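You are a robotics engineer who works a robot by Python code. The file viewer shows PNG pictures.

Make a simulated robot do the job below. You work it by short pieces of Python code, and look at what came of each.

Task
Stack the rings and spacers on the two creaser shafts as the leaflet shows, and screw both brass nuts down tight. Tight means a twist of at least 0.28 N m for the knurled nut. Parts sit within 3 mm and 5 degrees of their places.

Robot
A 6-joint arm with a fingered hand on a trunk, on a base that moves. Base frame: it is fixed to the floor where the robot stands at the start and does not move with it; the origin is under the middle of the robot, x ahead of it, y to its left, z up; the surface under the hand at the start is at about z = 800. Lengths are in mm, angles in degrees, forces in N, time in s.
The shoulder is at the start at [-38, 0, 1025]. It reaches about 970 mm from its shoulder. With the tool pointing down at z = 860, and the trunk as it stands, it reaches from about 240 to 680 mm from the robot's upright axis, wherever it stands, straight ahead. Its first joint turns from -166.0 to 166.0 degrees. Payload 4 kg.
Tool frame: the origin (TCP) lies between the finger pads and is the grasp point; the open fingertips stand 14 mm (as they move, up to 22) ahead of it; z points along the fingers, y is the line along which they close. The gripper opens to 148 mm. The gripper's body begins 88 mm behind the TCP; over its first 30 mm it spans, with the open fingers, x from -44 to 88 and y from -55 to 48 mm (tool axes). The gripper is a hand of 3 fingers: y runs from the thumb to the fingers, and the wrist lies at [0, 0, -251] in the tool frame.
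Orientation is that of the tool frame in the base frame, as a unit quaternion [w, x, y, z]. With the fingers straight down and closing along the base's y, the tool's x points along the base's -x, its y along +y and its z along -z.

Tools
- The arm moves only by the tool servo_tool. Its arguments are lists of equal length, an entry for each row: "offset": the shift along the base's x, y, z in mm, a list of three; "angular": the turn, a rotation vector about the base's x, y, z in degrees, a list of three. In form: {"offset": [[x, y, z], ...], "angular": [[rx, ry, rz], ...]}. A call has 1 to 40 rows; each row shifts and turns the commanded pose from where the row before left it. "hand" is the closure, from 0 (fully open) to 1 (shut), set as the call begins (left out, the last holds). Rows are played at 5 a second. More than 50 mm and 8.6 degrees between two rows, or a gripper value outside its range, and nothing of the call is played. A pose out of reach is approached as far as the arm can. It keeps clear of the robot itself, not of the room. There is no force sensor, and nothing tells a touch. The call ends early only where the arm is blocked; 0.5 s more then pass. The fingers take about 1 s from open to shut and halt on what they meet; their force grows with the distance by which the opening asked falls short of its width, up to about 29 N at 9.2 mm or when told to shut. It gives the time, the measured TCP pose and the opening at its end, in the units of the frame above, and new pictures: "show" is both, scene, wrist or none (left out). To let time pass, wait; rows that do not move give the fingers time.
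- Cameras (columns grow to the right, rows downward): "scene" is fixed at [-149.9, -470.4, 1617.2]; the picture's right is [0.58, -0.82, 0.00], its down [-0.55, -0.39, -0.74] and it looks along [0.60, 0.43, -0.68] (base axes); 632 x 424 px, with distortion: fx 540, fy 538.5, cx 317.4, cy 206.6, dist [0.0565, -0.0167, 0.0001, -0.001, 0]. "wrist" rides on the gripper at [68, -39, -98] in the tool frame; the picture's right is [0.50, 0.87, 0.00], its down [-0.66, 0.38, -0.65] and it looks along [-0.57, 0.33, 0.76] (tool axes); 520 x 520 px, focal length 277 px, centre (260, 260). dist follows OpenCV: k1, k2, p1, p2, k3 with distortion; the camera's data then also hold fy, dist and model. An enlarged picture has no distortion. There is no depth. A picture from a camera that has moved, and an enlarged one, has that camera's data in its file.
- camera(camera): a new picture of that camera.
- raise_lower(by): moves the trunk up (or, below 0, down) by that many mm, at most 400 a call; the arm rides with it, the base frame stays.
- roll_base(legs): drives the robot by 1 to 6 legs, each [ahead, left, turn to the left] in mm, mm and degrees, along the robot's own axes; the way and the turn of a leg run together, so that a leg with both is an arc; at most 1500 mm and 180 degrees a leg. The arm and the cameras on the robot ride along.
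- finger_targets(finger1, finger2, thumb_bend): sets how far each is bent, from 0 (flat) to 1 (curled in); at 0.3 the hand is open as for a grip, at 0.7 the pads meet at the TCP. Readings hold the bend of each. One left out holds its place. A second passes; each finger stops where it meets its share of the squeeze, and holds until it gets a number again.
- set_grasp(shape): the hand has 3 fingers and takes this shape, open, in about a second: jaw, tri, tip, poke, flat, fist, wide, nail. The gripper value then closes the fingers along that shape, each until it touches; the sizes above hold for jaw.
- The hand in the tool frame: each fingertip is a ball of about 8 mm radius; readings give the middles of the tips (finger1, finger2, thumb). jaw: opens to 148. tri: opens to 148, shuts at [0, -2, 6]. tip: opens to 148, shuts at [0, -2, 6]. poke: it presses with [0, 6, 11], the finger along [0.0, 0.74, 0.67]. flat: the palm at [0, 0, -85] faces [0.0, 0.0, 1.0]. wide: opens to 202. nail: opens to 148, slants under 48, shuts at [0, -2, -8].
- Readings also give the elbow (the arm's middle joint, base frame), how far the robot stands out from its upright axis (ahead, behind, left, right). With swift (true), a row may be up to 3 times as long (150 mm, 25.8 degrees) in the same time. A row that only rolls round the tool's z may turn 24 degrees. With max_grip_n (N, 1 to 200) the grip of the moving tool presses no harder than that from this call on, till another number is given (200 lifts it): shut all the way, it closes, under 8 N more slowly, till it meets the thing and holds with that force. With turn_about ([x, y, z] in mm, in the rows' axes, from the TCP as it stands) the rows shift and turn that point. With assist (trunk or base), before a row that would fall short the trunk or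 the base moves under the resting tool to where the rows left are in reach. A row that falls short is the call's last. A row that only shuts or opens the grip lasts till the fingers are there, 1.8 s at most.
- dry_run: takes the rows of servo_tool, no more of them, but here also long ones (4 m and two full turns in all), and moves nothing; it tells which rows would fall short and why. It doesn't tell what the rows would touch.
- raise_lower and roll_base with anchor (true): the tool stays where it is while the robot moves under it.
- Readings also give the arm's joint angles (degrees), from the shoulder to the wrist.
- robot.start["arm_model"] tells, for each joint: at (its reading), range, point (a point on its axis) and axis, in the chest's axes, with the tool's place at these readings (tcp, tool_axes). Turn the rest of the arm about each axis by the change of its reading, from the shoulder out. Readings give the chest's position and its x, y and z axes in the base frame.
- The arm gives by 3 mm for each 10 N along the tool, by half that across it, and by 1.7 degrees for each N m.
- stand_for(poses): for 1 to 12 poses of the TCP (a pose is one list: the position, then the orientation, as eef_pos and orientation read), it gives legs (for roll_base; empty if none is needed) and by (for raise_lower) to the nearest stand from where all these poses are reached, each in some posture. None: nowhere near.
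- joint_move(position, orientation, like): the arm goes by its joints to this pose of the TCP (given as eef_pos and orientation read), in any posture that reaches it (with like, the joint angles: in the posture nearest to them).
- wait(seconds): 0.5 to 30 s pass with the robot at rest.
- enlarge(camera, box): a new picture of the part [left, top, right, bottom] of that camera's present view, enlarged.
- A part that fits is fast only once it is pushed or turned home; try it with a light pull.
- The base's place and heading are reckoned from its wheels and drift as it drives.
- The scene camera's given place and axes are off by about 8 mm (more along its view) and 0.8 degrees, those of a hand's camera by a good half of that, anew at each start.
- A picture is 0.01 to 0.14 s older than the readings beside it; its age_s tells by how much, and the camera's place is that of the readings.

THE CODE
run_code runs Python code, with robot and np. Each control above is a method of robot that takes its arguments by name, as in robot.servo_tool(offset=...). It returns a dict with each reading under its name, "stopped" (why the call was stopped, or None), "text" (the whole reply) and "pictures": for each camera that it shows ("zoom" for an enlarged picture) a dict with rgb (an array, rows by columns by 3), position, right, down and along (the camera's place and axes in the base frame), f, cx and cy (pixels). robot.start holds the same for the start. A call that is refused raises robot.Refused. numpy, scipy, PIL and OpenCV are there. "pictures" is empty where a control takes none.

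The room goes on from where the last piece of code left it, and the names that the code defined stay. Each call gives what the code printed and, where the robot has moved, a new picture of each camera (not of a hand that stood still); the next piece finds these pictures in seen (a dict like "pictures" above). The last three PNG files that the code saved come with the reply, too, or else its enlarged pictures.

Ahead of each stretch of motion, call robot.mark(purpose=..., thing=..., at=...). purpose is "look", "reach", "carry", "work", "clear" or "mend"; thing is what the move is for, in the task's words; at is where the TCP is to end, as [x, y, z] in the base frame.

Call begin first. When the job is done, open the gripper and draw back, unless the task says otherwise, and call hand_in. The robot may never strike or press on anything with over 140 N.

Request:
begin()

```text
The code runs in /workdir/runs/start0.
t: 0.0
eef_pos: [399.8, 187.4, 1139.5]
orientation: [0.0, 0.0, 1.0, 0.0]
gripper_width: 147.9
shape: jaw
bend: [0.3, 0.3, 0.3]
fingertips: [[71.4, 41.0, 5.8], [-70.7, 41.0, 6.1], [0.1, -82.0, 5.7]]
joint angles: [-27.4, 4.5, 0.0, 80.2, -5.0, 85.8, -62.7]
elbow: [87.7, 32.0, 1377.2]
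trunk travel left (down, up): [-175.0, 142.0]
robot x, y, heading: [-1.2, 0.1, -0.0]
stands out: [482.0, 313.0, 340.0, 260.0]
chest position: [-67.5, -0.6, 1030.6]
chest axes: [[0.9823, 0.0, -0.1875], [0.0, 1.0, 0.0], [0.1875, 0.0, 0.9823]]
at 0 s; pictures: scene, wrist
```

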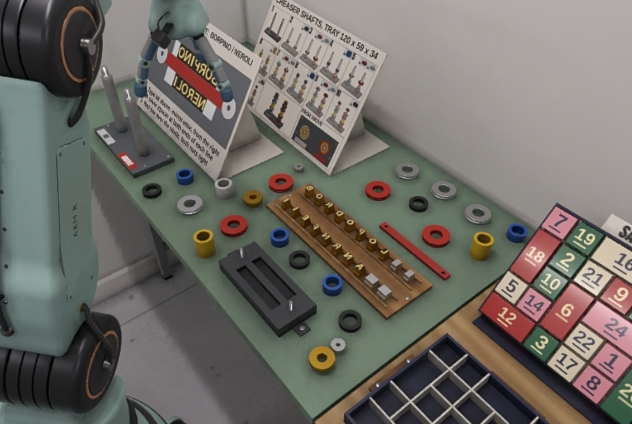

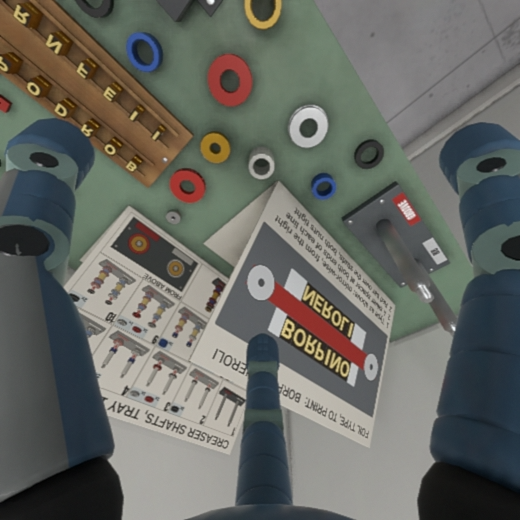

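```python
from PIL import Image
print(robot.start.keys())
for k,v in robot.start.items():
    if k not in('pictures',): print(k, v)
for c,p in robot.start['pictures'].items():
    print(c,{k:(v if k!='rgb' else v.shape) for k,v in p.items()})
r=robot.enlarge(camera='scene',box=[245,0,395,175])
print(r['text'])
print({k:(v if k!='rgb' else v.shape) for k,v in r['pictures']['zoom'].items()})
```

```text
dict_keys(['stopped', 'text', 't', 'eef_pos', 'orientation', 'gripper_width', 'shape', 'bend', 'fingertips', 'joint angles', 'elbow', 'trunk travel left (down, up)', 'robot x, y, heading', 'stands out', 'chest position', 'chest axes', 'pictures', 'arm_model'])
stopped None
text t: 0.0
eef_pos: [399.8, 187.4, 1139.5]
orientation: [0.0, 0.0, 1.0, 0.0]
gripper_width: 147.9
shape: jaw
bend: [0.3, 0.3, 0.3]
fingertips: [[71.4, 41.0, 5.8], [-70.7, 41.0, 6.1], [0.1, -82.0, 5.7]]
joint angles: [-27.4, 4.5, 0.0, 80.2, -5.0, 85.8, -62.7]
elbow: [87.7, 32.0, 1377.2]
trunk travel left (down, up): [-175.0, 142.0]
robot x, y, heading: [-1.2, 0.1, -0.0]
stands out: [482.0, 313.0, 340.0, 260.0]
chest position: [-67.5, -0.6, 1030.6]
chest axes: [[0.9823, 0.0, -0.1875], [0.0, 1.0, 0.0], [0.1875, 0.0, 0.9823]]
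t 0.0
eef_pos [399.8, 187.4, 1139.5]
orientation [0.0, 0.0, 1.0, 0.0]
gripper_width 147.9
shape jaw
bend [0.3, 0.3, 0.3]
fingertips [[71.4, 41.0, 5.8], [-70.7, 41.0, 6.1], [0.1, -82.0, 5.7]]
joint angles [-27.4, 4.5, 0.0, 80.2, -5.0, 85.8, -62.7]
elbow [87.7, 32.0, 1377.2]
trunk travel left (down, up) [-175.0, 142.0]
robot x, y, heading [-1.2, 0.1, -0.0]
stands out [482.0, 313.0, 340.0, 260.0]
chest position [-67.5, -0.6, 1030.6]
chest axes [[0.9823, 0.0, -0.1875], [0.0, 1.0, 0.0], [0.1875, 0.0, 0.9823]]
arm_model {'at': [-27.39, 4.45, 0.0, 80.17, -4.96, 85.77, -62.66], 'range': [[-164.0, 164.0], [-84.0, 118.0], [0.0, 0.0], [2.0, 147.0], [-164.0, 164.0], [-115.0, 115.0], [-172.0, 172.0]], 'point': [[30.0, 0.0, -167.5], [30.0, 0.0, 0.0], [37.7, 4.0, 112.0], [89.5, 30.8, 370.3], [184.1, 79.8, 418.5], [391.8, 187.4, 440.6], [404.9, 187.5, 371.8]], 'axis': [[0.0, 0.0, -1.0], [-0.46, 0.8879, 0.0], [0.0, 0.0, 0.0], [-0.46, 0.8879, 0.0], [0.884, 0.458, 0.0937], [-0.4511, 0.8883, -0.086], [0.1875, 0.0001, -0.9823]], 'slides': [False, False, False, False, False, False, False], 'tcp': [438.8, 187.5, 194.3], 'tool_axes': [[-0.9823, 0.0, -0.1875], [0.0, 1.0, 0.0001], [0.1875, 0.0001, -0.9823]]}
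scene {'position': array([-149.9, -470.4, 1617.2]), 'right': array([ 0.5787, -0.8156,  0.    ]), 'down': array([-0.5511, -0.391 , -0.7371]), 'along': array([ 0.6012,  0.4265, -0.6758]), 'f': 540.0, 'cx': 317.4, 'cy': 206.6, 'fy': 538.5, 'dist': array([ 0.0565, -0.0167,  0.0001, -0.001 ,  0.    ]), 'model': 'radial', 'age_s': 0.119, 'rgb': (424, 632, 3)}
wrist {'position': array([ 331.7,  148.4, 1237. ]), 'right': array([-0.4986,  0.8668,  0.0011]), 'down': array([0.6555, 0.3762, 0.6548]), 'along': array([ 0.5672,  0.3272, -0.7558]), 'f': 277.3, 'cx': 260.0, 'cy': 260.0, 'age_s': 0.034, 'rgb': (520, 520, 3)}
2.42 times; it has an f, cx and cy of its own
{'position': array([-149.9, -470.4, 1617.2]), 'right': array([ 0.5787, -0.8156,  0.    ]), 'down': array([-0.5511, -0.391 , -0.7371]), 'along': array([ 0.6012,  0.4265, -0.6758]), 'f': 1307.6, 'cx': 309.5, 'cy': 497.8, 'age_s': 0.119, 'rgb': (421, 632, 3)}
at 0 s; pictures: 002_zoom.png
```

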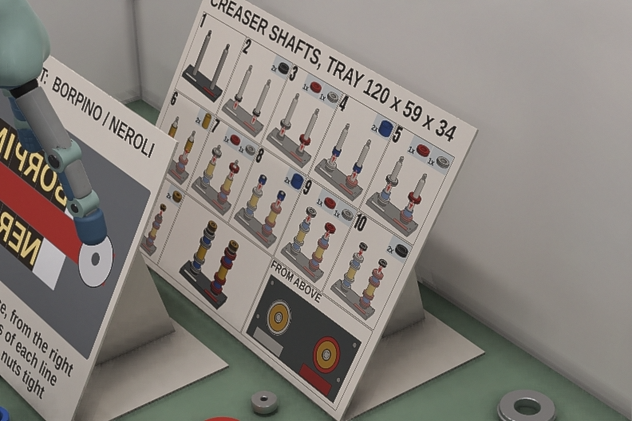

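```python
def zoom(cam,box,name=None):
    r=robot.enlarge(camera=cam,box=list(box))
    p=r['pictures']['zoom']
    if name: Image.fromarray(p['rgb']).save(name+'.png')
    return p
a=zoom('scene',[255,0,345,65],'a')
b=zoom('scene',[300,25,390,100],'b')
c=zoom('scene',[245,40,330,110],'c')
```

```text
at 0 s; pictures: a.png, b.png, c.png
```

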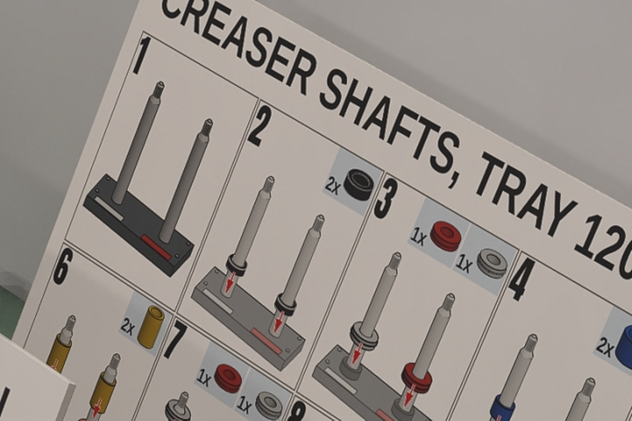

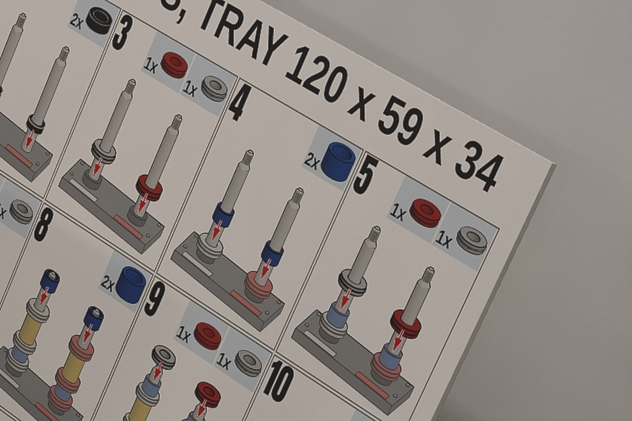

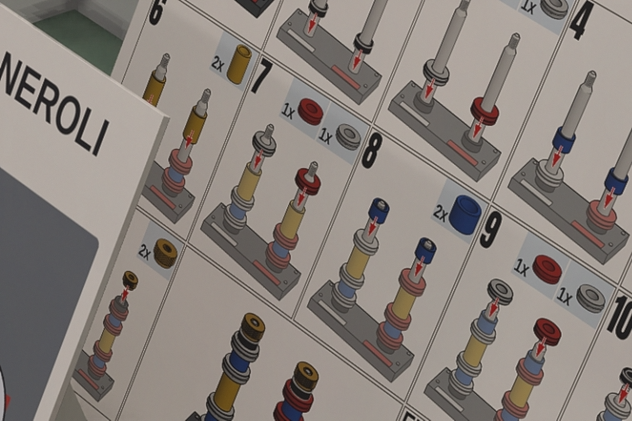

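```python
a=zoom('scene',[255,75,345,140],'a')
b=zoom('scene',[285,95,365,170],'b')
c=zoom('scene',[80,55,200,185],'c')
```

```text
at 0 s; pictures: a.png, b.png, c.png
```

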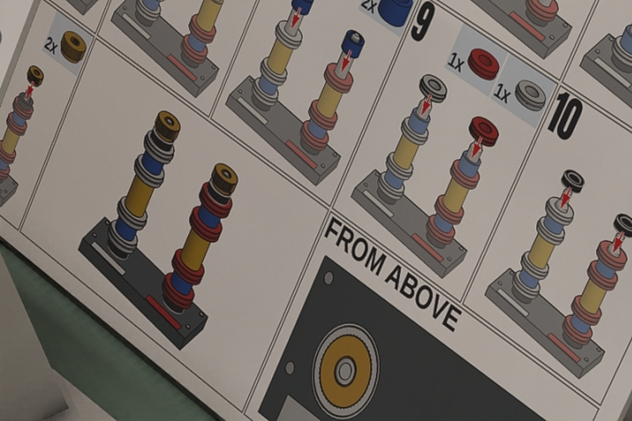

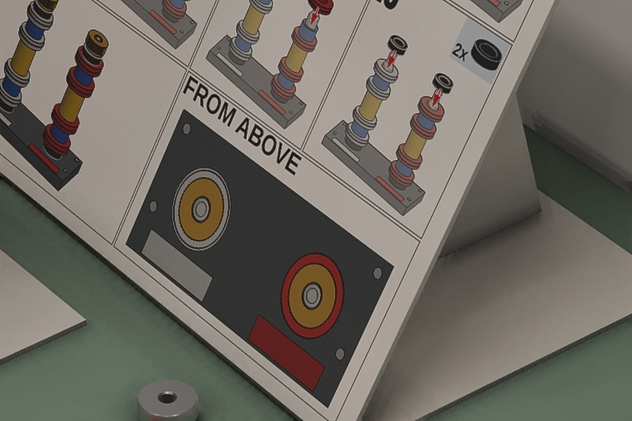

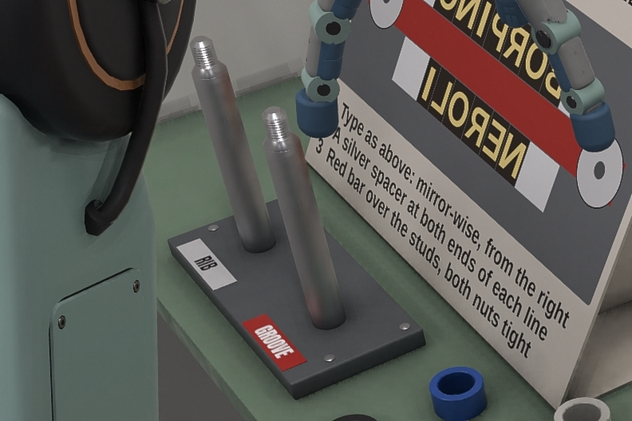

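```python
a=zoom('scene',[130,150,310,270],'a')
b=zoom('scene',[250,215,400,385],'b')
c=zoom('scene',[355,150,535,270],'c')
```

```text
at 0 s; pictures: a.png, b.png, c.png
```

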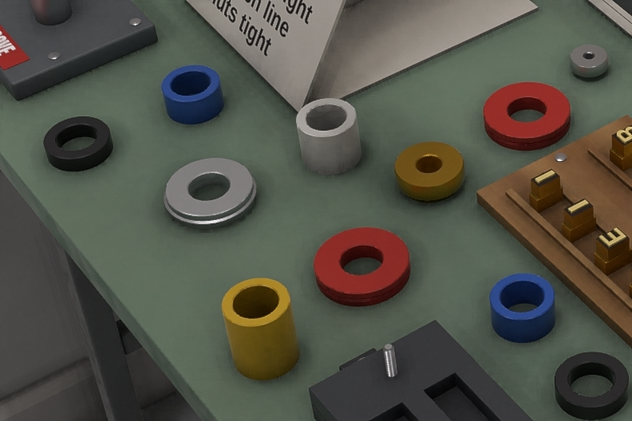

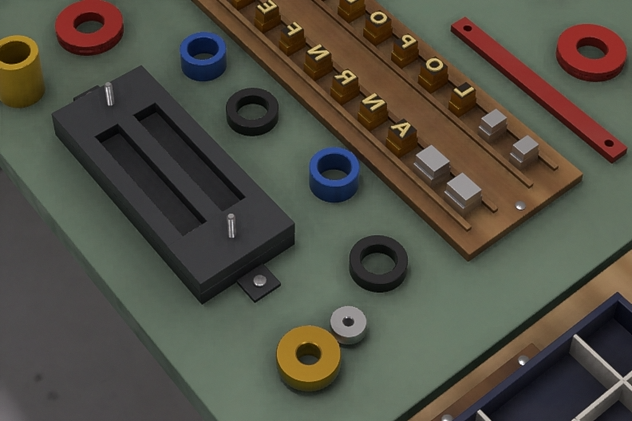

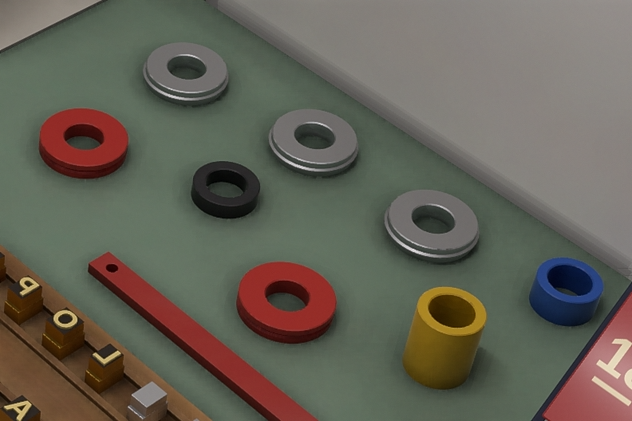

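```python
import cv2
from scipy.spatial.transform import Rotation as Rot
from scipy.optimize import least_squares
def ray(p,u,v):
    if 'dist' in p and p.get('dist') is not None:
        K=np.array([[p['f'],0,p['cx']],[0,p.get('fy',p['f']),p['cy']],[0,0,1]])
        x,y=cv2.undistortPoints(np.array([[[u,v]]],float),K,np.array(p['dist']))[0,0]
    else:
        x=(u-p['cx'])/p['f']; y=(v-p['cy'])/p['f']
    d=p['right']*x+p['down']*y+p['along']
    return np.array(p['position'],float), d/np.linalg.norm(d)
def onz(p,u,v,z):
    o,d=ray(p,u,v); return o+d*(z-o[2])/d[2]
def proj(p,X):
    X=np.atleast_2d(X)-p['position']
    c=np.stack([X@p['right'],X@p['down'],X@p['along']],1)
    if 'dist' in p and p.get('dist') is not None:
        K=np.array([[p['f'],0,p['cx']],[0,p.get('fy',p['f']),p['cy']],[0,0,1]])
        return cv2.projectPoints(c,np.zeros(3),np.zeros(3),K,np.array(p['dist']))[0][:,0]
    return np.stack([c[:,0]/c[:,2]*p['f']+p['cx'],c[:,1]/c[:,2]*p['f']+p['cy']],1)
def tri(rays):
    A=np.zeros((3,3));b=np.zeros(3)
    for o,d in rays:
        M=np.eye(3)-np.outer(d,d);A+=M;b+=M@o
    X=np.linalg.solve(A,b)
    return X,[float(np.linalg.norm(np.cross(X-o,d))) for o,d in rays]
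np.set_printoptions(precision=2,suppress=True,linewidth=160)
S0=robot.start['pictures']['scene'];W0=robot.start['pictures']['wrist']
wa=zoom('wrist',[330,165,480,345],'a')
wb=zoom('wrist',[160,40,400,240],'b')
wc=zoom('wrist',[50,190,260,460],'c')
for p in (wa,wb,wc): print({k:(v if k!='rgb' else v.shape) for k,v in p.items()})
```

```text
{'position': array([ 331.7,  148.4, 1237. ]), 'right': array([-0.5 ,  0.87,  0.  ]), 'down': array([0.66, 0.38, 0.65]), 'along': array([ 0.57,  0.33, -0.76]), 'f': 801.1, 'cx': -158.9, 'cy': 274.4, 'age_s': 0.034, 'rgb': (520, 520, 3)}
{'position': array([ 331.7,  148.4, 1237. ]), 'right': array([-0.5 ,  0.87,  0.  ]), 'down': array([0.66, 0.38, 0.65]), 'along': array([ 0.57,  0.33, -0.76]), 'f': 600.8, 'cx': 216.7, 'cy': 520.0, 'age_s': 0.034, 'rgb': (520, 520, 3)}
{'position': array([ 331.7,  148.4, 1237. ]), 'right': array([-0.5 ,  0.87,  0.  ]), 'down': array([0.66, 0.38, 0.65]), 'along': array([ 0.57,  0.33, -0.76]), 'f': 534.0, 'cx': 462.2, 'cy': 134.8, 'age_s': 0.034, 'rgb': (520, 520, 3)}
at 0 s; pictures: a.png, b.png, c.png
```

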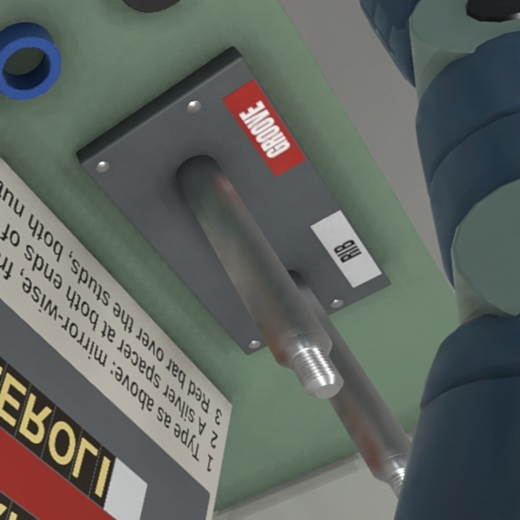

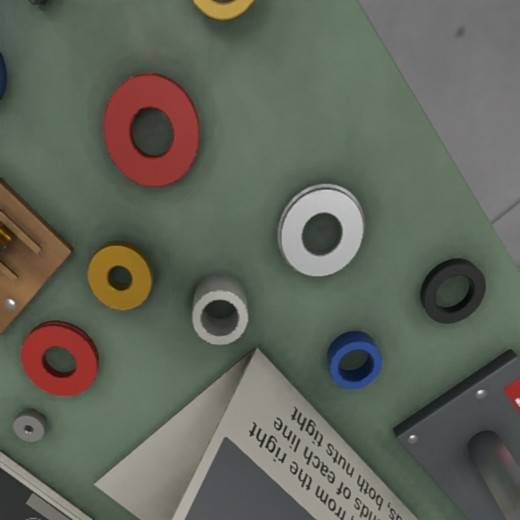

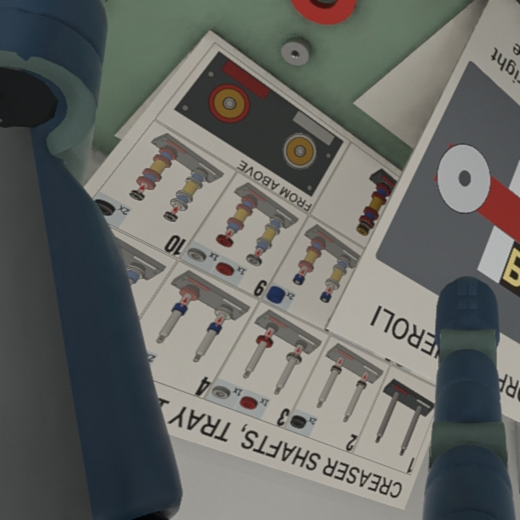

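```python
px={'k1':(152,189),'k2':(299,258),'k3':(350,319),'k4':(418,202),
'b1':(184,174),'b2':(280,234),'b3':(332,281),'b4':(517,229),
'y1':(203,236),'y2':(483,238),
'r1':(281,181),'r2':(233,223),'r3':(378,189),'r4':(436,234),
's1':(190,203),'s2':(407,169),'s3':(444,188),'s4':(478,212),
'w':(223,183),'n1':(253,196),'n2':(322,357),'m1':(298,166),'m2':(338,343)}
for k,(u,v) in px.items(): print(k,onz(S0,u,v,812))
ZS={}
for k,(u,v) in px.items():
    ZS[k]=zoom('scene',[u-45,v-28,u+45,v+32])
ZS['shaft']=zoom('scene',[80,55,200,185])
ZS['shafttop']=zoom('scene',[70,55,175,125])
ZS['shaftbase']=zoom('scene',[80,115,185,185])
print(ZS['k1']['f'],ZS['k1']['rgb'].shape)
wpx={'k1':(369,153),'b1':(323,187),'s1':(308,126),'w':(261,166),'n1':(215,148),'r1':(187,186),'r2':(229,80),'b2':(143,51),'y1':(262,10),'m1':(173,217),'k2':(95,3)}
ZW={}
for k,(u,v) in wpx.items():
    print(k,*tri([ray(S0,*px[k]),ray(W0,u,v)]))
    t=max(v-40,0)
    ZW[k]=zoom('wrist',[u-40,t,u+40,t+80])
ZW['shaft']=wa
ZW['shafttop']=zoom('wrist',[390,260,470,340],'c')
Image.fromarray(ZS['shafttop']['rgb']).save('a.png')
Image.fromarray(ZS['shaftbase']['rgb']).save('b.png')
```

```text
k1 [397.24 378.87 812.  ]
k2 [420.92 -20.41 812.  ]
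k3 [ 356.31 -183.04  812.  ]
k4 [ 708.28 -135.94  812.  ]
b1 [477.68 359.48 812.  ]
b2 [451.92  52.34 812.  ]
b3 [ 410.13 -107.43  812.  ]
b4 [ 751.93 -344.11  812.  ]
y1 [355.11 179.05 812.  ]
y2 [ 685.94 -296.95  812.  ]
r1 [589.49 157.93 812.  ]
r2 [420.   154.48 812.  ]
r3 [695.33 -40.72 812.  ]
r4 [ 640.45 -213.09  812.  ]
s1 [412.83 274.69 812.  ]
s2 [798.59 -59.54 812.  ]
s3 [ 785.46 -161.87  812.  ]
s4 [ 754.28 -257.08  812.  ]
w [506.17 262.59 812.  ]
n1 [511.38 176.56 812.  ]
n2 [ 264.14 -186.28  812.  ]
m1 [657.51 159.54 812.  ]
m2 [ 302.43 -193.14  812.  ]
3795.3 (421, 632, 3)
k1 [379.75 354.64 836.57] [1.6904915292925875, 1.6904915292926608]
b1 [451.93 327.63 843.81] [1.340931622159604, 1.3409316221595657]
s1 [396.   257.7  832.77] [3.1943802565287682, 3.1943802565286603]
w [469.34 226.31 853.25] [3.3345154022138472, 3.3345154022139476]
n1 [487.59 159.71 834.48] [4.984218234080924, 4.984218234080819]
r1 [567.96 145.68 827.79] [5.721128637596337, 5.721128637596304]
r2 [402.86 141.41 831.11] [3.9318918531497564, 3.931891853149875]
b2 [429.31  40.59 832.88] [6.631717469232384, 6.631717469232548]
y1 [325.82 145.29 855.75] [2.3952769099697293, 2.3952769099696996]
m1 [633.77 145.52 828.83] [5.107205531397196, 5.107205531397238]
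k2 [414.88 -20.59 814.3 ] [4.150016348644441, 4.150016348644124]
at 0 s; pictures: c.png, a.png, b.png
```

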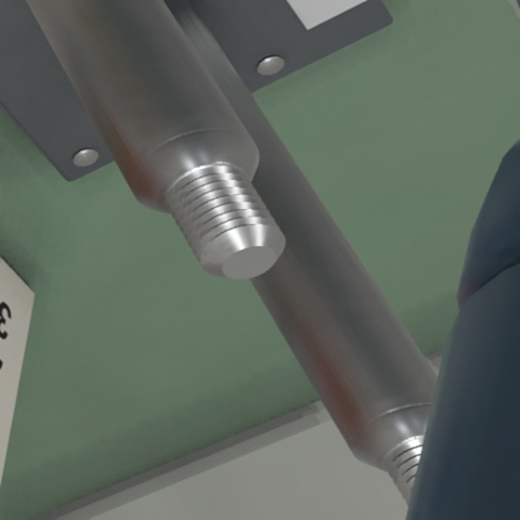

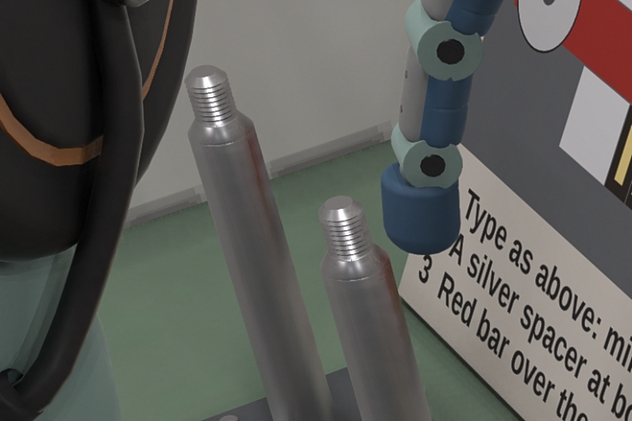

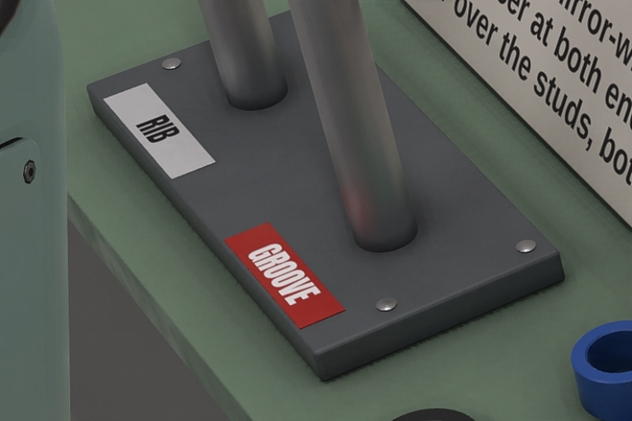

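```python
from scipy.ndimage import map_coordinates, gaussian_filter
from PIL import ImageDraw
def circ(x,y,z,R,a): return np.stack([x+R*np.cos(a),y+R*np.sin(a),np.full_like(a,z)],1)
def edge_search(p,P,N,w,sig=1.0,key=None):
    if '_sm' not in p: p['_sm']=gaussian_filter(np.sqrt(p['rgb'].astype(float)+4)*16,(sig,sig,0))
    im=p['_sm']; s=np.arange(-w,w+.01,0.5)
    Q=P[:,None,:]+N[:,None,:]*s[None,:,None]
    T=np.stack([-N[:,1],N[:,0]],1)
    prof=0
    for t in (-1.5,0,1.5):
        QQ=Q+T[:,None,:]*t
        prof=prof+np.stack([map_coordinates(im[...,c],[QQ[...,1]-0.0,QQ[...,0]-0.0],order=1,mode='nearest') for c in range(3)],-1)/3
    g=np.linalg.norm(np.gradient(prof,axis=1),axis=2)*2
    gw=g*np.exp(-0.5*(s/(w*0.9))**2)
    i=np.argmax(gw[:,1:-1],1)+1; ar=np.arange(len(P))
    a,b,c=g[ar,i-1],g[ar,i],g[ar,i+1]
    den=(a-2*b+c); off=np.clip(np.where(np.abs(den)>1e-6,0.5*(a-c)/np.where(np.abs(den)>1e-6,den,1),0),-1,1)
    H,W=im.shape[:2]
    ins=(P[:,0]>w)&(P[:,0]<W-w)&(P[:,1]>w)&(P[:,1]<H-w)
    return P+N*(s[i]+off*0.5)[:,None], b*ins
def cyl_contours(p,x,y,z0,h,R,r,rib=False):
    # returns list of (kind, angles)
    d=np.array(p['position'][:2])-[x,y]; a0=np.arctan2(d[1],d[0])
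    full=np.linspace(0,2*np.pi,60,endpoint=False)
    el=np.degrees(np.arctan2(p['position'][2]-z0,np.linalg.norm(d)))
    out=[('ti',full)]
    out.append(('to',full))
    if el<78 and not rib: out.append(('bo',a0+np.linspace(-1.2,1.2,24)))
    return out
def cpts(kind,a,x,y,z0,h,R,r):
    if kind=='to': return circ(x,y,z0+h,R,a)
    if kind=='ti': return circ(x,y,z0+h,r,a)
    if kind=='bo': return circ(x,y,z0,R,a)
def find_edges(p,par,w,rib=False):
    obs=[]
    for kind,a in cyl_contours(p,*par,rib=rib):
        P=proj(p,cpts(kind,a,*par));P2=proj(p,cpts(kind,a+1e-3,*par))
        T=P2-P;T/=np.linalg.norm(T,axis=1)[:,None];N=np.stack([T[:,1],-T[:,0]],1)
        E,g=edge_search(p,P,N,w)
        ok=g>1.5
        obs.append((kind,a[ok],E[ok],N[ok]))
    return obs
def obs_res(p,obs,par):
    return np.concatenate([((proj(p,cpts(k,a,*par))-E)*N).sum(1) for k,a,E,N in obs if len(a)])
def fit_cyl(p,par,free,ws=(14,9,6,4,3),rib=False):
    par=np.array(par,float)
    for w in ws:
        obs=find_edges(p,par,w,rib)
        def f(v):
            q=par.copy();q[free]=v;return obs_res(p,obs,q)
        s=least_squares(f,par[free],loss='cauchy',f_scale=max(w/5,0.6));par[free]=s.x
    return par,obs,float(np.median(np.abs(f(s.x))))
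def draw(p,pars,crop=None,size=240):
    im=Image.fromarray(p['rgb']).copy();d=ImageDraw.Draw(im)
    for par in pars:
        for kind,a in cyl_contours(p,*par):
            for u,v in proj(p,cpts(kind,a,*par)): d.ellipse([u-.8,v-.8,u+.8,v+.8],fill=(255,0,255))
    if crop:
        c=proj(p,[par[0],par[1],par[2]+par[3]/2])[0]
        im=im.crop([int(c[0]-crop),int(c[1]-crop),int(c[0]+crop),int(c[1]+crop)]).resize((size,size),Image.LANCZOS)
    return im
def sheet(ims,n,name):
    w,h=ims[0].size;S=Image.new('RGB',(w*n,h*((len(ims)+n-1)//n)))
    for i,m in enumerate(ims): S.paste(m,((i%n)*w,(i//n)*h))
    S.save(name+'.png')
dim={'k':[8,16,10.5],'b':[16,15,10.5],'y':[40,16,10.5],'r':[10,23,10.5],'s':[10,21,10.5],'w':[28,15,10.5],'n':[14,18,6],'m':[8,10,3]}
def auto_init(p,par,rng=7,rib=False):
    # coarse search in x,y for best edge score
    if '_sm' not in p: p['_sm']=gaussian_filter(np.sqrt(p['rgb'].astype(float)+4)*16,(1,1,0))
    if '_g' not in p:
        s=gaussian_filter(p['_sm'],(1.5,1.5,0)); gy,gx=np.gradient(s,axis=(0,1)); p['_g']=np.sqrt(np.sqrt((gx**2+gy**2).sum(2)))
    best=None
    for dx in np.arange(-rng,rng+.1,.7):
        for dy in np.arange(-rng,rng+.1,.7):
            q=np.array(par,float);q[0]+=dx;q[1]+=dy
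            P=np.concatenate([proj(p,cpts(k,a,*q)) for k,a in cyl_contours(p,*q,rib=rib)])
            sc=map_coordinates(p['_g'],[P[:,1],P[:,0]],order=1).mean()
            if best is None or sc>best[0]: best=(sc,q)
    return best[1]
FS={};ims=[]
for k in px:
    h,R,r=dim[k[0]];X=onz(S0,*px[k],820+h)
    par=auto_init(ZS[k],[X[0],X[1],820,h,R,r],rib=k[0]=='s')
    par,obs,e=fit_cyl(ZS[k],par,[0,1,4,5] if k[0]=='s' else [0,1,3,4,5],ws=(8,6,5,4,3),rib=k[0]=='s')
    FS[k]=(par,obs);print(k,par,round(e,2));ims.append(draw(ZS[k],[par],110))
sheet(ims,6,'a')
```

```text
k1 [382.99 358.58 820.     3.52  19.12  10.87] 0.76
k2 [404.89 -33.62 820.     9.8   17.17   8.75] 1.22
k3 [ 340.75 -192.47  820.     10.81   16.82    9.41] 1.18
k4 [ 696.14 -142.26  820.      7.86   17.22    8.45] 1.01
b1 [457.94 332.09 820.    19.25  18.84  12.7 ] 0.13
b2 [431.69  35.42 820.    21.03  15.82   9.79] 1.0
b3 [ 399.32 -115.45  820.     14.56   14.87   11.91] 1.39
b4 [ 717.57 -354.11  820.     22.03   15.62   10.04] 1.36
y1 [320.45 134.3  820.    44.05  15.84  12.5 ] 1.36
y2 [ 627.52 -311.47  820.     44.47   15.85   11.78] 1.07
r1 [581.24 151.8  820.     0.06  28.62  12.88] 0.12
r2 [405.01 137.2  820.    10.62  28.21  12.71] 0.11
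r3 [687.05 -44.68 820.     0.06  28.6   12.86] 0.12
r4 [ 621.62 -219.72  820.     10.68   28.18   12.71] 0.15
s1 [392.82 251.5  820.    10.    22.04  10.25] 0.59
s2 [773.67 -71.8  820.    10.    23.12   8.63] 0.86
s3 [ 758.77 -171.54  820.     10.     23.36    9.13] 0.8
s4 [ 729.31 -264.16  820.     10.     23.42    9.27] 0.9
w [471.36 223.58 820.    31.07  15.84  12.14] 1.58
n1 [493.52 159.97 820.    11.34  21.26   8.14] 0.34
n2 [ 250.45 -195.75  820.     11.43   17.76    5.19] 1.12
m1 [641.96 146.04 820.     8.78  12.26   3.87] 0.23
m2 [ 290.45 -200.52  820.      9.13   12.13    4.  ] 0.1
at 0 s; pictures: a.png
```

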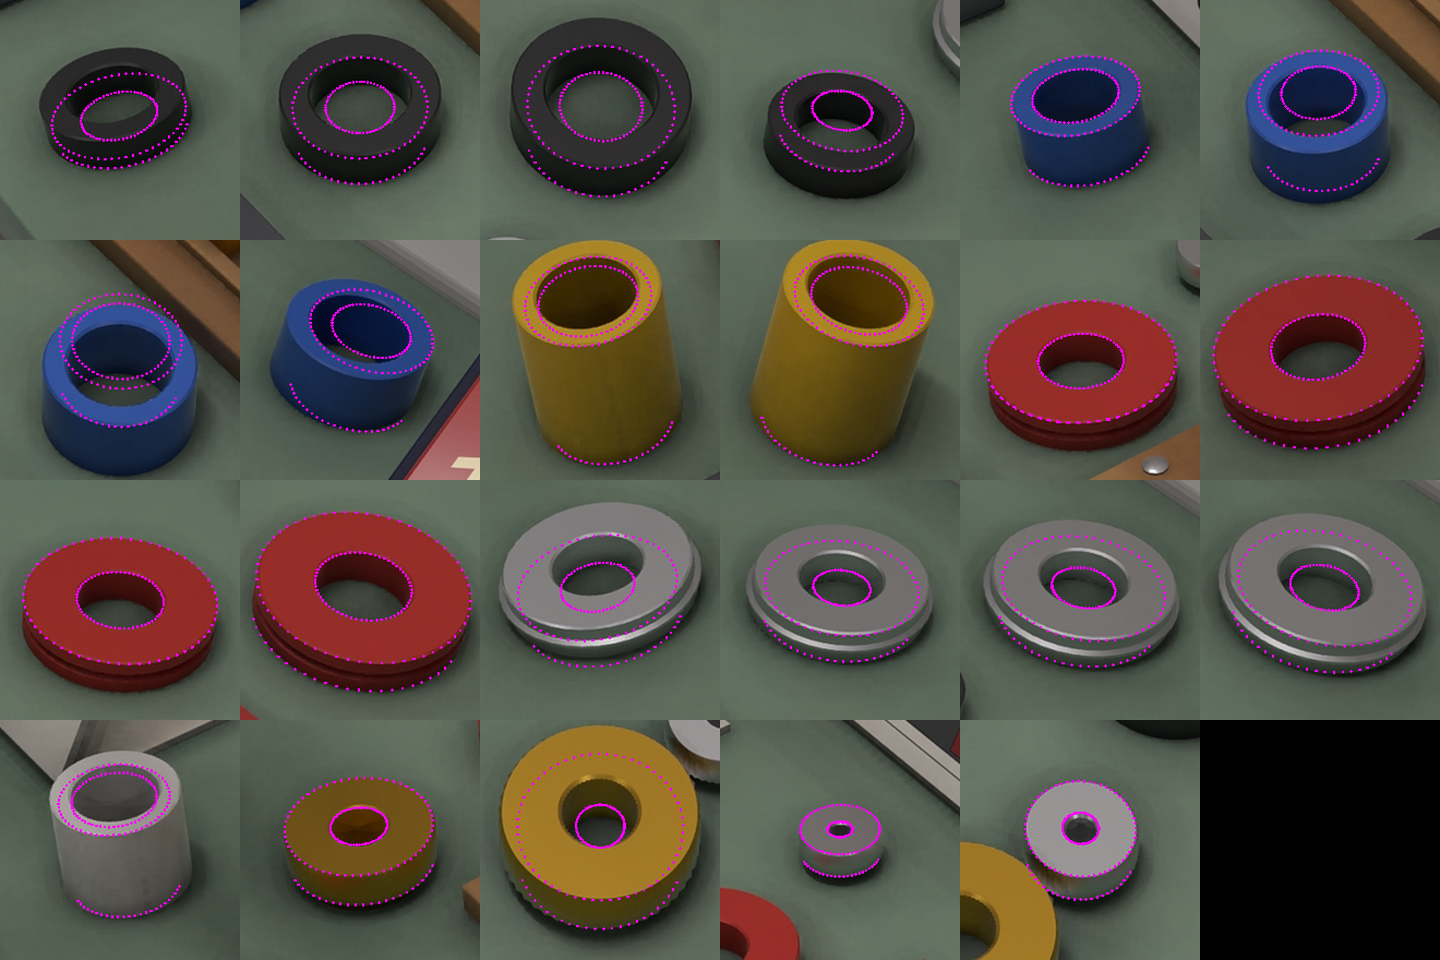

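```python
dim={'k':[10,21,13.5],'b':[19.5,19,12.8],'y':[44,19,13.2],'r':[11,28.2,12.7],'s':[11,26.5,13.4],'w':[31,19,13.2],'n':[14,21.2,8],'m':[9,12.2,4]}
FS={};ims=[]
for k in px:
    h,R,r=dim[k[0]];X=onz(S0,*px[k],820+h)
    par=auto_init(ZS[k],[X[0],X[1],820,h,R,r],rng=8,rib=k[0]=='s')
    par,obs,e=fit_cyl(ZS[k],par,[0,1,4,5] if k[0]=='s' else [0,1,3,4,5],ws=(6,5,4,3),rib=k[0]=='s')
    FS[k]=(par,obs);print(k,par,round(e,2));ims.append(draw(ZS[k],[par],130))
sheet(ims,6,'a')
```

```text
k1 [383.73 360.4  820.    10.65  20.79  12.76] 0.18
k2 [408.   -31.14 820.    10.54  20.78  12.76] 0.17
k3 [ 344.37 -190.09  820.     10.52   20.73   12.72] 0.16
k4 [ 688.76 -145.17  820.     10.61   20.76   12.76] 0.14
b1 [457.94 332.09 820.    19.26  18.84  12.71] 0.14
b2 [430.15  35.12 820.    19.09  18.79  12.73] 0.12
b3 [ 389.91 -121.29  820.     19.03   18.76   12.73] 0.16
b4 [ 719.75 -350.75  820.     19.27   18.76   12.69] 0.14
y1 [322.44 136.91 820.    43.99  18.81  12.72] 0.14
y2 [ 630.75 -309.93  820.     44.11   18.78   12.71] 0.14
r1 [571.46 143.46 820.    10.74  28.24  12.7 ] 0.15
r2 [405.01 137.2  820.    10.62  28.21  12.71] 0.11
r3 [675.82 -50.39 820.    10.76  28.21  12.69] 0.13
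r4 [ 621.62 -219.72  820.     10.68   28.18   12.71] 0.15
s1 [398.73 257.48 820.    11.    26.74  12.76] 0.17
s2 [776.25 -69.92 820.    11.    26.76  12.77] 0.23
s3 [ 761.3  -170.1   820.     11.     26.73   12.76] 0.18
s4 [ 731.83 -263.    820.     11.     26.71   12.75] 0.19
w [473.78 225.61 820.    31.13  18.86  12.72] 0.13
n1 [493.52 159.97 820.    11.34  21.26   8.14] 0.34
n2 [ 250.73 -195.24  820.     16.65   20.93    8.06] 0.48
m1 [641.96 146.04 820.     8.78  12.26   3.87] 0.23
m2 [ 290.45 -200.52  820.      9.13   12.13    4.  ] 0.1
at 0 s; pictures: a.png
```

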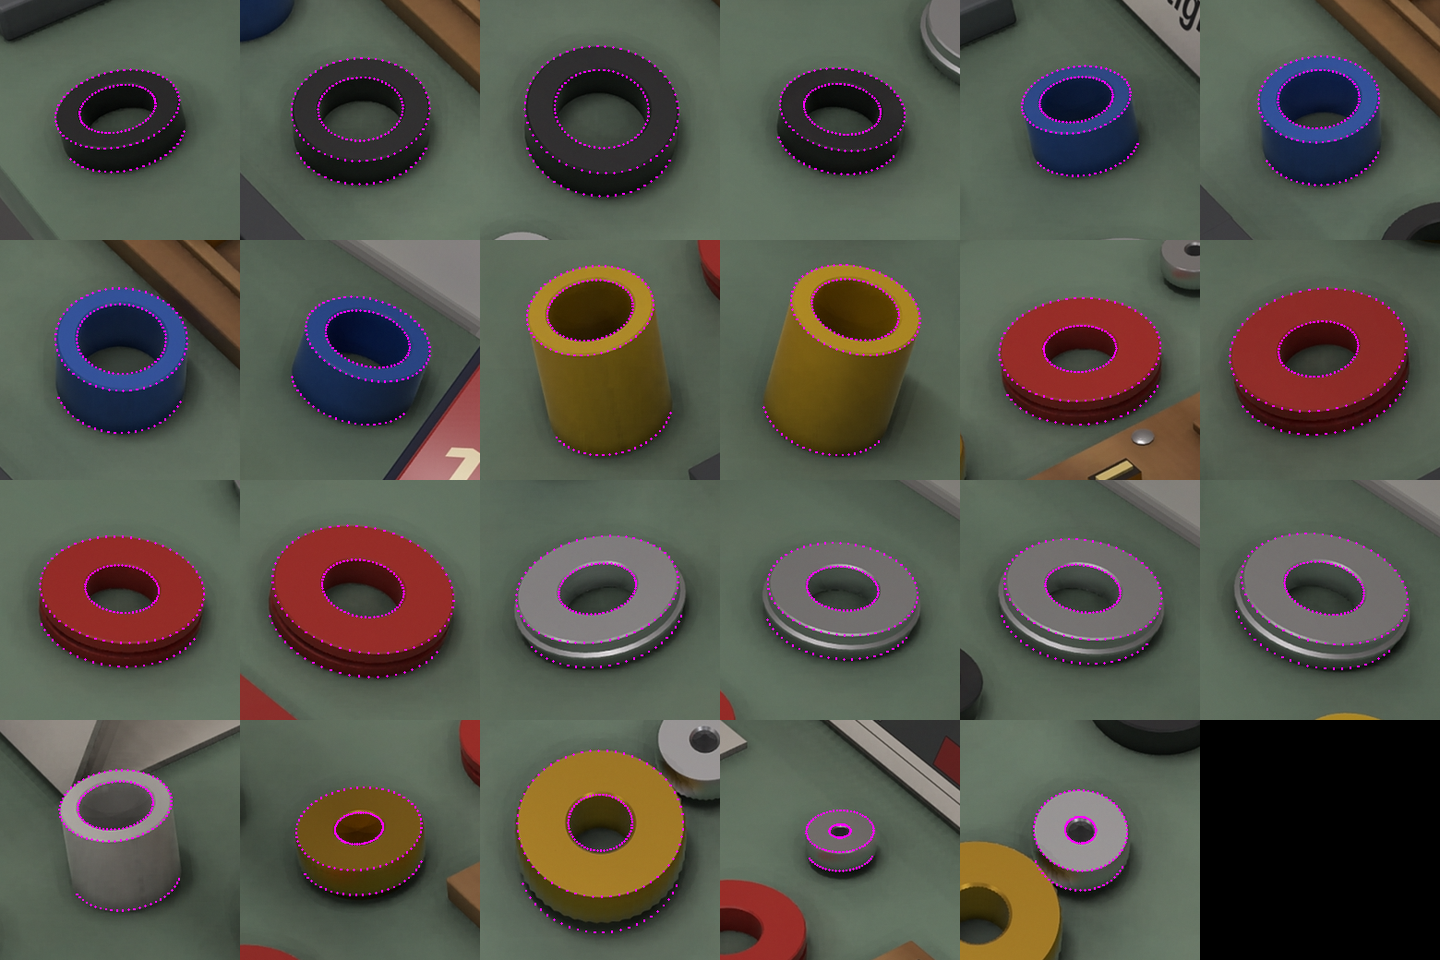

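```python
dim={'k':[10.6,20.8,12.75],'b':[19.2,18.8,12.7],'y':[44,18.8,12.7],'r':[10.7,28.2,12.7],'s':[10.7,26.7,12.75],'w':[31.1,18.8,12.7],'n':[12.5,21.1,8.1],'m':[9,12.2,4]}
FW={};ims=[]
for k in wpx:
    if k in('k2','y1'): continue
    h,R,r=dim[k[0]];X=onz(W0,*wpx[k],820+h)
    par=auto_init(ZW[k],[X[0],X[1],820,h,R,r],rng=5,rib=k[0]=='s')
    par,obs,e=fit_cyl(ZW[k],par,[0,1,2],ws=(8,6,5,4,3),rib=k[0]=='s')
    FW[k]=(par,obs);print(k,par,round(e,2),par[:2]-FS[k][0][:2]);ims.append(draw(ZW[k],[par],190,300))
sheet(ims,5,'a')
print('G top',tri([ray(ZS['shafttop'],339,202),ray(ZW['shafttop'],246,262)]))
print('G top scene ray at z',[onz(ZS['shafttop'],339,202,z) for z in (980,990,1000)])
print('R top scene ray at z',[onz(ZS['shafttop'],205,71,z) for z in (980,990,1000)])
print('G base',tri([ray(ZS['shaftbase'],385,229),ray(wa,199,180)]))
for a_,b_ in [((526,246),(103,166)),((386,304),(194,105)),((171,63),(337,303))]:
    print('rivet',tri([ray(ZS['shaftbase'],*a_),ray(wa,*b_)]))
print('R base',onz(ZS['shaftbase'],257,90,832),onz(ZS['shaftbase'],385,229,832))
```

```text
k1 [383.01 367.96 810.74  10.6   20.8   12.75] 0.18 [-0.72  7.55]
b1 [456.67 338.34 811.03  19.2   18.8   12.7 ] 0.27 [-1.27  6.25]
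s1 [396.68 264.22 813.26  10.7   26.7   12.75] 0.85 [-2.05  6.75]
w [471.48 231.76 809.99  31.1   18.8   12.7 ] 0.16 [-2.31  6.15]
n1 [487.43 162.99 811.68  12.5   21.1    8.1 ] 0.43 [-6.09  3.02]
r1 [568.75 148.98 808.17  10.7   28.2   12.7 ] 0.23 [-2.7   5.52]
r2 [402.48 145.19 808.5   10.7   28.2   12.7 ] 0.12 [-2.53  7.99]
b2 [426.86  42.79 807.08  19.2   18.8   12.7 ] 0.18 [-3.29  7.67]
m1 [636.36 147.78 810.4    9.    12.2    4.  ] 0.18 [-5.6   1.74]
G top (array([ 451.82,  452.37, 1017.72]), [1.667370082485481, 1.6673700824857716])
G top scene ray at z [array([490.59, 513.57, 980.  ]), array([480.53, 498.13, 990.  ]), array([ 470.48,  482.69, 1000.  ])]
R top scene ray at z [array([527.57, 638.43, 980.  ]), array([516.94, 621.03, 990.  ]), array([ 506.3 ,  603.63, 1000.  ])]
G base (array([461.25, 470.43, 835.34]), [1.2891749270913402, 1.2891749270915769])
rivet (array([480.71, 409.57, 841.18]), [1.625992429576762, 1.6259924295767905])
rivet (array([424.96, 426.78, 840.38]), [1.0081020283188094, 1.0081020283187254])
rivet (array([484.61, 625.48, 840.02]), [0.8028733556160047, 0.8028733556162255])
R base [499.21 592.1  832.  ] [464.27 472.96 832.  ]
at 0 s; pictures: a.png
```

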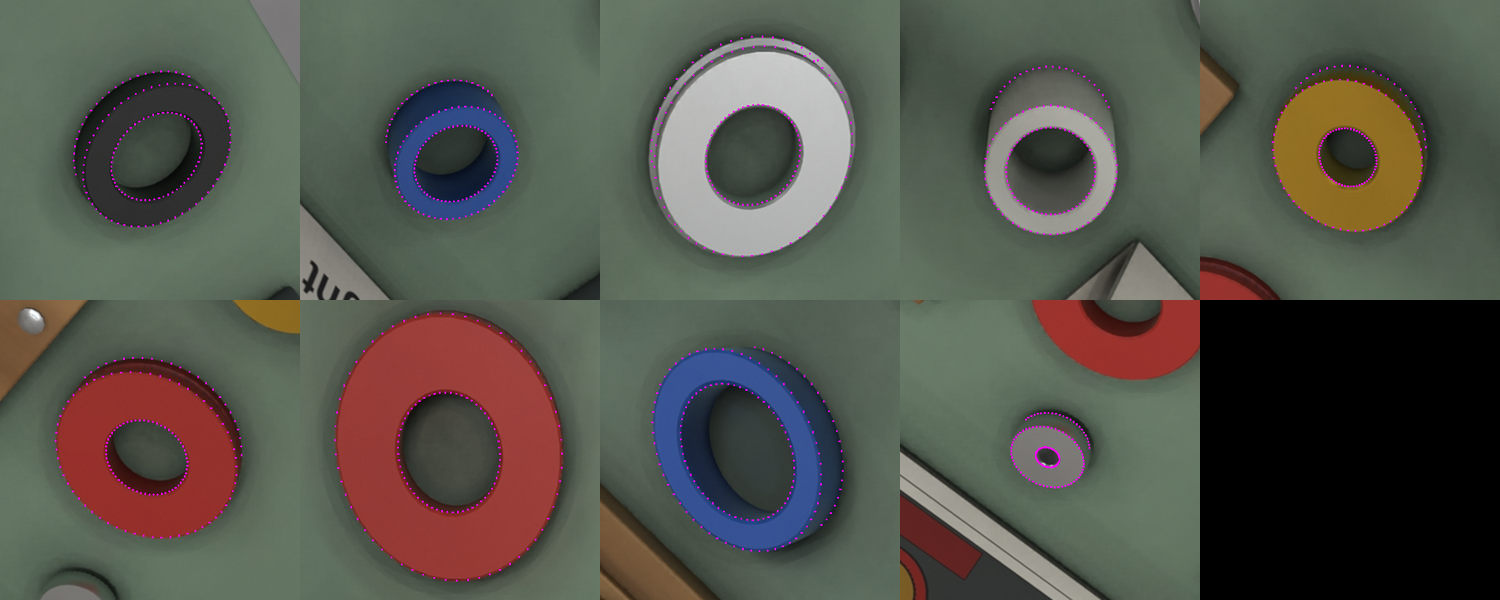

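```python
def corr_cam(p,c):
    # c: 3 shift (camera axes, mm), 3 rot (camera axes, deg)
    M=np.stack([p['right'],p['down'],p['along']],1)
    U,_,Vt=np.linalg.svd(M);M=U@Vt
    M2=M@Rot.from_rotvec(np.radians(c[3:6])).as_matrix()
    q={k:v for k,v in p.items()}
    q['position']=np.array(p['position'])+M@c[:3];q['right'],q['down'],q['along']=M2.T
    return q
# observation store: each is dict(cam,p,view,name,obs)
OBS=[dict(cam='s',p=ZS[k],view='S0',name=k,obs=FS[k][1]) for k in px if k[0]!='m']+[dict(cam='w',p=ZW[k],view='W0',name=k,obs=FW[k][1]) for k in FW if k[0] not in 'ms']
PTS=[dict(cam='s',p=ZS['shafttop'],view='S0',name='Gtop',uv=(339,202),sig=1),dict(cam='s',p=ZS['shafttop'],view='S0',name='Rtop',uv=(205,71),sig=1),
 dict(cam='w',p=ZW['shafttop'],view='W0',name='Gtop',uv=(246,262),sig=1),
 dict(cam='s',p=ZS['shaftbase'],view='S0',name='Gbase',uv=(385,229),sig=2),dict(cam='s',p=ZS['shaftbase'],view='S0',name='Rbase',uv=(257,90),sig=2),
 dict(cam='w',p=wa,view='W0',name='Gbase',uv=(199,180),sig=2)]
for i,(a_,b_) in enumerate([((526,246),(103,166)),((386,304),(194,105)),((171,63),(337,303))]):
    PTS+=[dict(cam='s',p=ZS['shaftbase'],view='S0',name='riv%d'%i,uv=a_,sig=1),dict(cam='w',p=wa,view='W0',name='riv%d'%i,uv=b_,sig=1)]
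P={'cs':np.zeros(6),'cw':np.zeros(6),'zt':np.array([810.]),'G':np.array([455.,460]),'R':np.array([490.,580]),'ztop':np.array([1010.]),'zbase':np.array([825.]),
   'riv0':np.array([480.,409]),'riv1':np.array([425.,427]),'riv2':np.array([485.,625])}
for t in 'kbyrswn': P['d'+t]=np.array(dim[t],float)
for k in px:
    if k[0]!='m': P[k]=FS[k][0][:2].copy()
def point_of(P,n):
    if n.endswith('top'): return np.r_[P[n[0]],P['ztop']]
    if n.endswith('base'): return np.r_[P[n[0]],P['zbase']]
    if n.startswith('riv'): return np.r_[P[n],P['zbase']+1]
    return P[n]
def par_of(P,k): return np.r_[P[k],P['zt'],P['d'+k[0]]]
def camof(P,o):
    q=corr_cam(o['p'],P['c'+o['cam']])
    if 'v'+o['view'] in P: q=corr_cam(q,P['v'+o['view']])
    return q
EXTRA=[]
def bundle(verbose=True):
    keys=list(P);sz=[len(P[k]) for k in keys];idx=np.cumsum([0]+sz)
    def unp(v): return {k:v[idx[i]:idx[i+1]] for i,k in enumerate(keys)}
    def f(v):
        Q=unp(v);r=[]
        for o in OBS:
            w=0.15 if o['name'][0] in 'n' else 0.5
            r.append(obs_res(camof(Q,o),o['obs'],par_of(Q,o['name']))*w)
        for o in PTS: r.append((proj(camof(Q,o),point_of(Q,o['name']))[0]-o['uv'])/o['sig'])
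        pr=[Q['cs']/[6,6,12,.6,.6,.6],Q['cw']/[3,3,6,.35,.35,.35],(Q['zt']-800)/15,(Q['ds'][:1]-Q['dr'][:1])/.05]
        for k in Q:
            if k[0]=='v': pr.append(Q[k]/[.3,.3,.3,.05,.05,.05])
        for e in EXTRA: pr.append(e(Q))
        r=np.concatenate(r); r=np.sign(r)*np.sqrt(2*(np.sqrt(1+r*r)-1))
        return np.concatenate([r]+pr)
    s=least_squares(f,np.concatenate([P[k] for k in keys]),x_scale='jac',max_nfev=30)
    P.update(unp(s.x)); C=np.linalg.pinv(s.jac.T@s.jac); sd=unp(np.sqrt(np.diag(C)))
    if verbose:
        for k in keys: print(k,P[k],'+-',sd[k])
    print('cost',s.cost,len(s.fun));return sd
import time;t=time.time();sd=bundle();print(time.time()-t)
```

```text
cs [-5.09  3.64 -2.45 -0.42  0.19  0.18] +- [ 4.25  3.58 10.03  0.05  0.19  0.18]
cw [-1.2   0.93  0.87  0.5  -0.11 -0.56] +- [2.82 2.78 5.29 0.09 0.18 0.2 ]
zt [803.1] +- [6.93]
G [460.64 473.01] +- [4.99 6.03]
R [496.29 592.02] +- [5.54 7.29]
ztop [994.94] +- [5.35]
zbase [819.47] +- [6.82]
riv0 [484.53 417.55] +- [5.07 5.49]
riv1 [426.81 434.68] +- [4.74 5.63]
riv2 [486.96 636.31] +- [5.57 7.75]
dk [10.8  20.96 12.94] +- [0.17 0.25 0.16]
db [19.4  19.   12.87] +- [0.25 0.23 0.16]
dy [44.93 18.98 12.84] +- [0.56 0.23 0.16]
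dr [10.73 28.5  12.82] +- [0.16 0.34 0.16]
ds [10.73 26.88 12.89] +- [0.17 0.33 0.16]
dw [31.71 18.99 12.84] +- [0.41 0.23 0.16]
dn [15.61 21.18  8.27] +- [0.44 0.28 0.17]
k1 [382.38 365.65] +- [4.37 4.89]
k2 [406.19 -29.69] +- [4.12 3.41]
k3 [ 341.65 -190.04] +- [3.97 4.33]
k4 [ 688.88 -146.95] +- [6.29 4.57]
b1 [457.22 336.38] +- [4.72 4.66]
b2 [428.73  37.14] +- [4.25 3.28]
b3 [ 387.82 -120.7 ] +- [4.07 3.86]
b4 [ 720.26 -355.  ] +- [6.69 6.38]
y1 [320.19 140.74] +- [3.88 3.34]
y2 [ 630.48 -313.14] +- [5.84 5.81]
r1 [571.22 145.28] +- [5.32 3.61]
r2 [403.51 140.43] +- [4.18 3.38]
r3 [676.1  -51.14] +- [6.17 3.99]
r4 [ 621.45 -221.86] +- [5.7  4.99]
s1 [397.67 262.12] +- [4.28 4.05]
s2 [777.33 -71.55] +- [7.16 4.35]
s3 [ 762.33 -172.58] +- [7.01 4.92]
s4 [ 732.72 -266.28] +- [6.75 5.6 ]
w [472.88 228.73] +- [4.66 3.87]
n1 [489.46 159.19] +- [4.71 3.54]
n2 [ 247.44 -194.32] +- [3.92 4.31]
cost 112.72748429891789 3950
9.144762754440308
at 0 s; pictures: none, as the robot has not moved
```

```python
Sc=corr_cam(S0,P['cs']);Wc=corr_cam(W0,P['cw'])
# top-down rectified view of scene at table height
def ortho(p,z,x0,x1,y0,y1,s=1.2):
    ys=np.arange(y1,y0,-1/s);xs=np.arange(x1,x0,-1/s)
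    Y,X=np.meshgrid(ys,xs);uv=proj(p,np.stack([X.ravel(),Y.ravel(),np.full(X.size,z)],1)).reshape(X.shape+(2,)).astype(np.float32)
    im=Image.fromarray(cv2.remap(p['rgb'],uv[...,0],uv[...,1],cv2.INTER_CUBIC));d=ImageDraw.Draw(im)
    for x in range(int(np.ceil(x0/100))*100,x1,100): d.line([0,(x1-x)*s,im.size[0],(x1-x)*s],fill=(255,255,0));d.text((2,(x1-x)*s),str(x))
    for y in range(int(np.ceil(y0/100))*100,y1,100): d.line([(y1-y)*s,0,(y1-y)*s,im.size[1]],fill=(255,255,0));d.text(((y1-y)*s+2,2),str(y))
    return im
big=zoom('scene',[0,0,632,424])
ortho(Sc,803,0,1000,-600,800,1.0).save('a.png')
print('sign1 BR',tri([ray(Sc,217,180),ray(Wc,278,182)]),'TR',tri([ray(Sc,260,58),ray(Wc,191,362)]))
print('sign1 BL',onz(Wc,395,303,803),'sign2 BR',tri([ray(Sc,331,174),ray(Wc,129,206)]))
def qdown(yaw): # yaw: rotation about base z from the start orientation
    q=(Rot.from_euler('z',yaw,degrees=True)*Rot.from_quat([0,1,0,0])).as_quat();return [q[3],q[0],q[1],q[2]]
poses=[list(P[k])+[815]+qdown(-30) for k in ['s2','s4','b4','n2','y1','k1']]+[list(P[k])+[z]+qdown(0) for k in 'GR' for z in (930,1050)]
poses=[[float(v) for v in p] for p in poses]
print(robot.stand_for(poses=poses)['text'])
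for i in range(len(poses)): print(i,np.round(poses[i][:3]),robot.stand_for(poses=[poses[i]])['text'])
```

```text
sign1 BR (array([489.17, 267.97, 813.89]), [1.2359003008650467, 1.2359003008650142]) TR (array([ 625.32,  226.49, 1073.22]), [0.12265171000032109, 0.12265171000057007])
sign1 BL [606.97 672.4  803.  ] sign2 BR (array([662.32,  69.01, 807.87]), [2.1089072825870483, 2.108907282587119])
legs: None
by: None
0 [777. -72. 815.] legs: [[300.0, 75.0, 0.0]]
by: -100.0
1 [ 733. -266.  815.] legs: [[300.0, 75.0, 0.0]]
by: -100.0
2 [ 720. -355.  815.] legs: [[300.0, 75.0, 0.0]]
by: -100.0
3 [ 247. -194.  815.] legs: []
by: 0.0
4 [320. 141. 815.] legs: []
by: 0.0
5 [382. 366. 815.] legs: []
by: 0.0
6 [461. 473. 930.] legs: [[75.0, 75.0, 0.0]]
by: 100.0
7 [ 461.  473. 1050.] legs: [[150.0, 150.0, 0.0]]
by: 0.0
8 [496. 592. 930.] legs: [[150.0, 150.0, 0.0]]
by: 100.0
9 [ 496.  592. 1050.] legs: [[225.0, 225.0, 0.0]]
by: 0.0
at 0 s; pictures: scene, wrist, a.png
```

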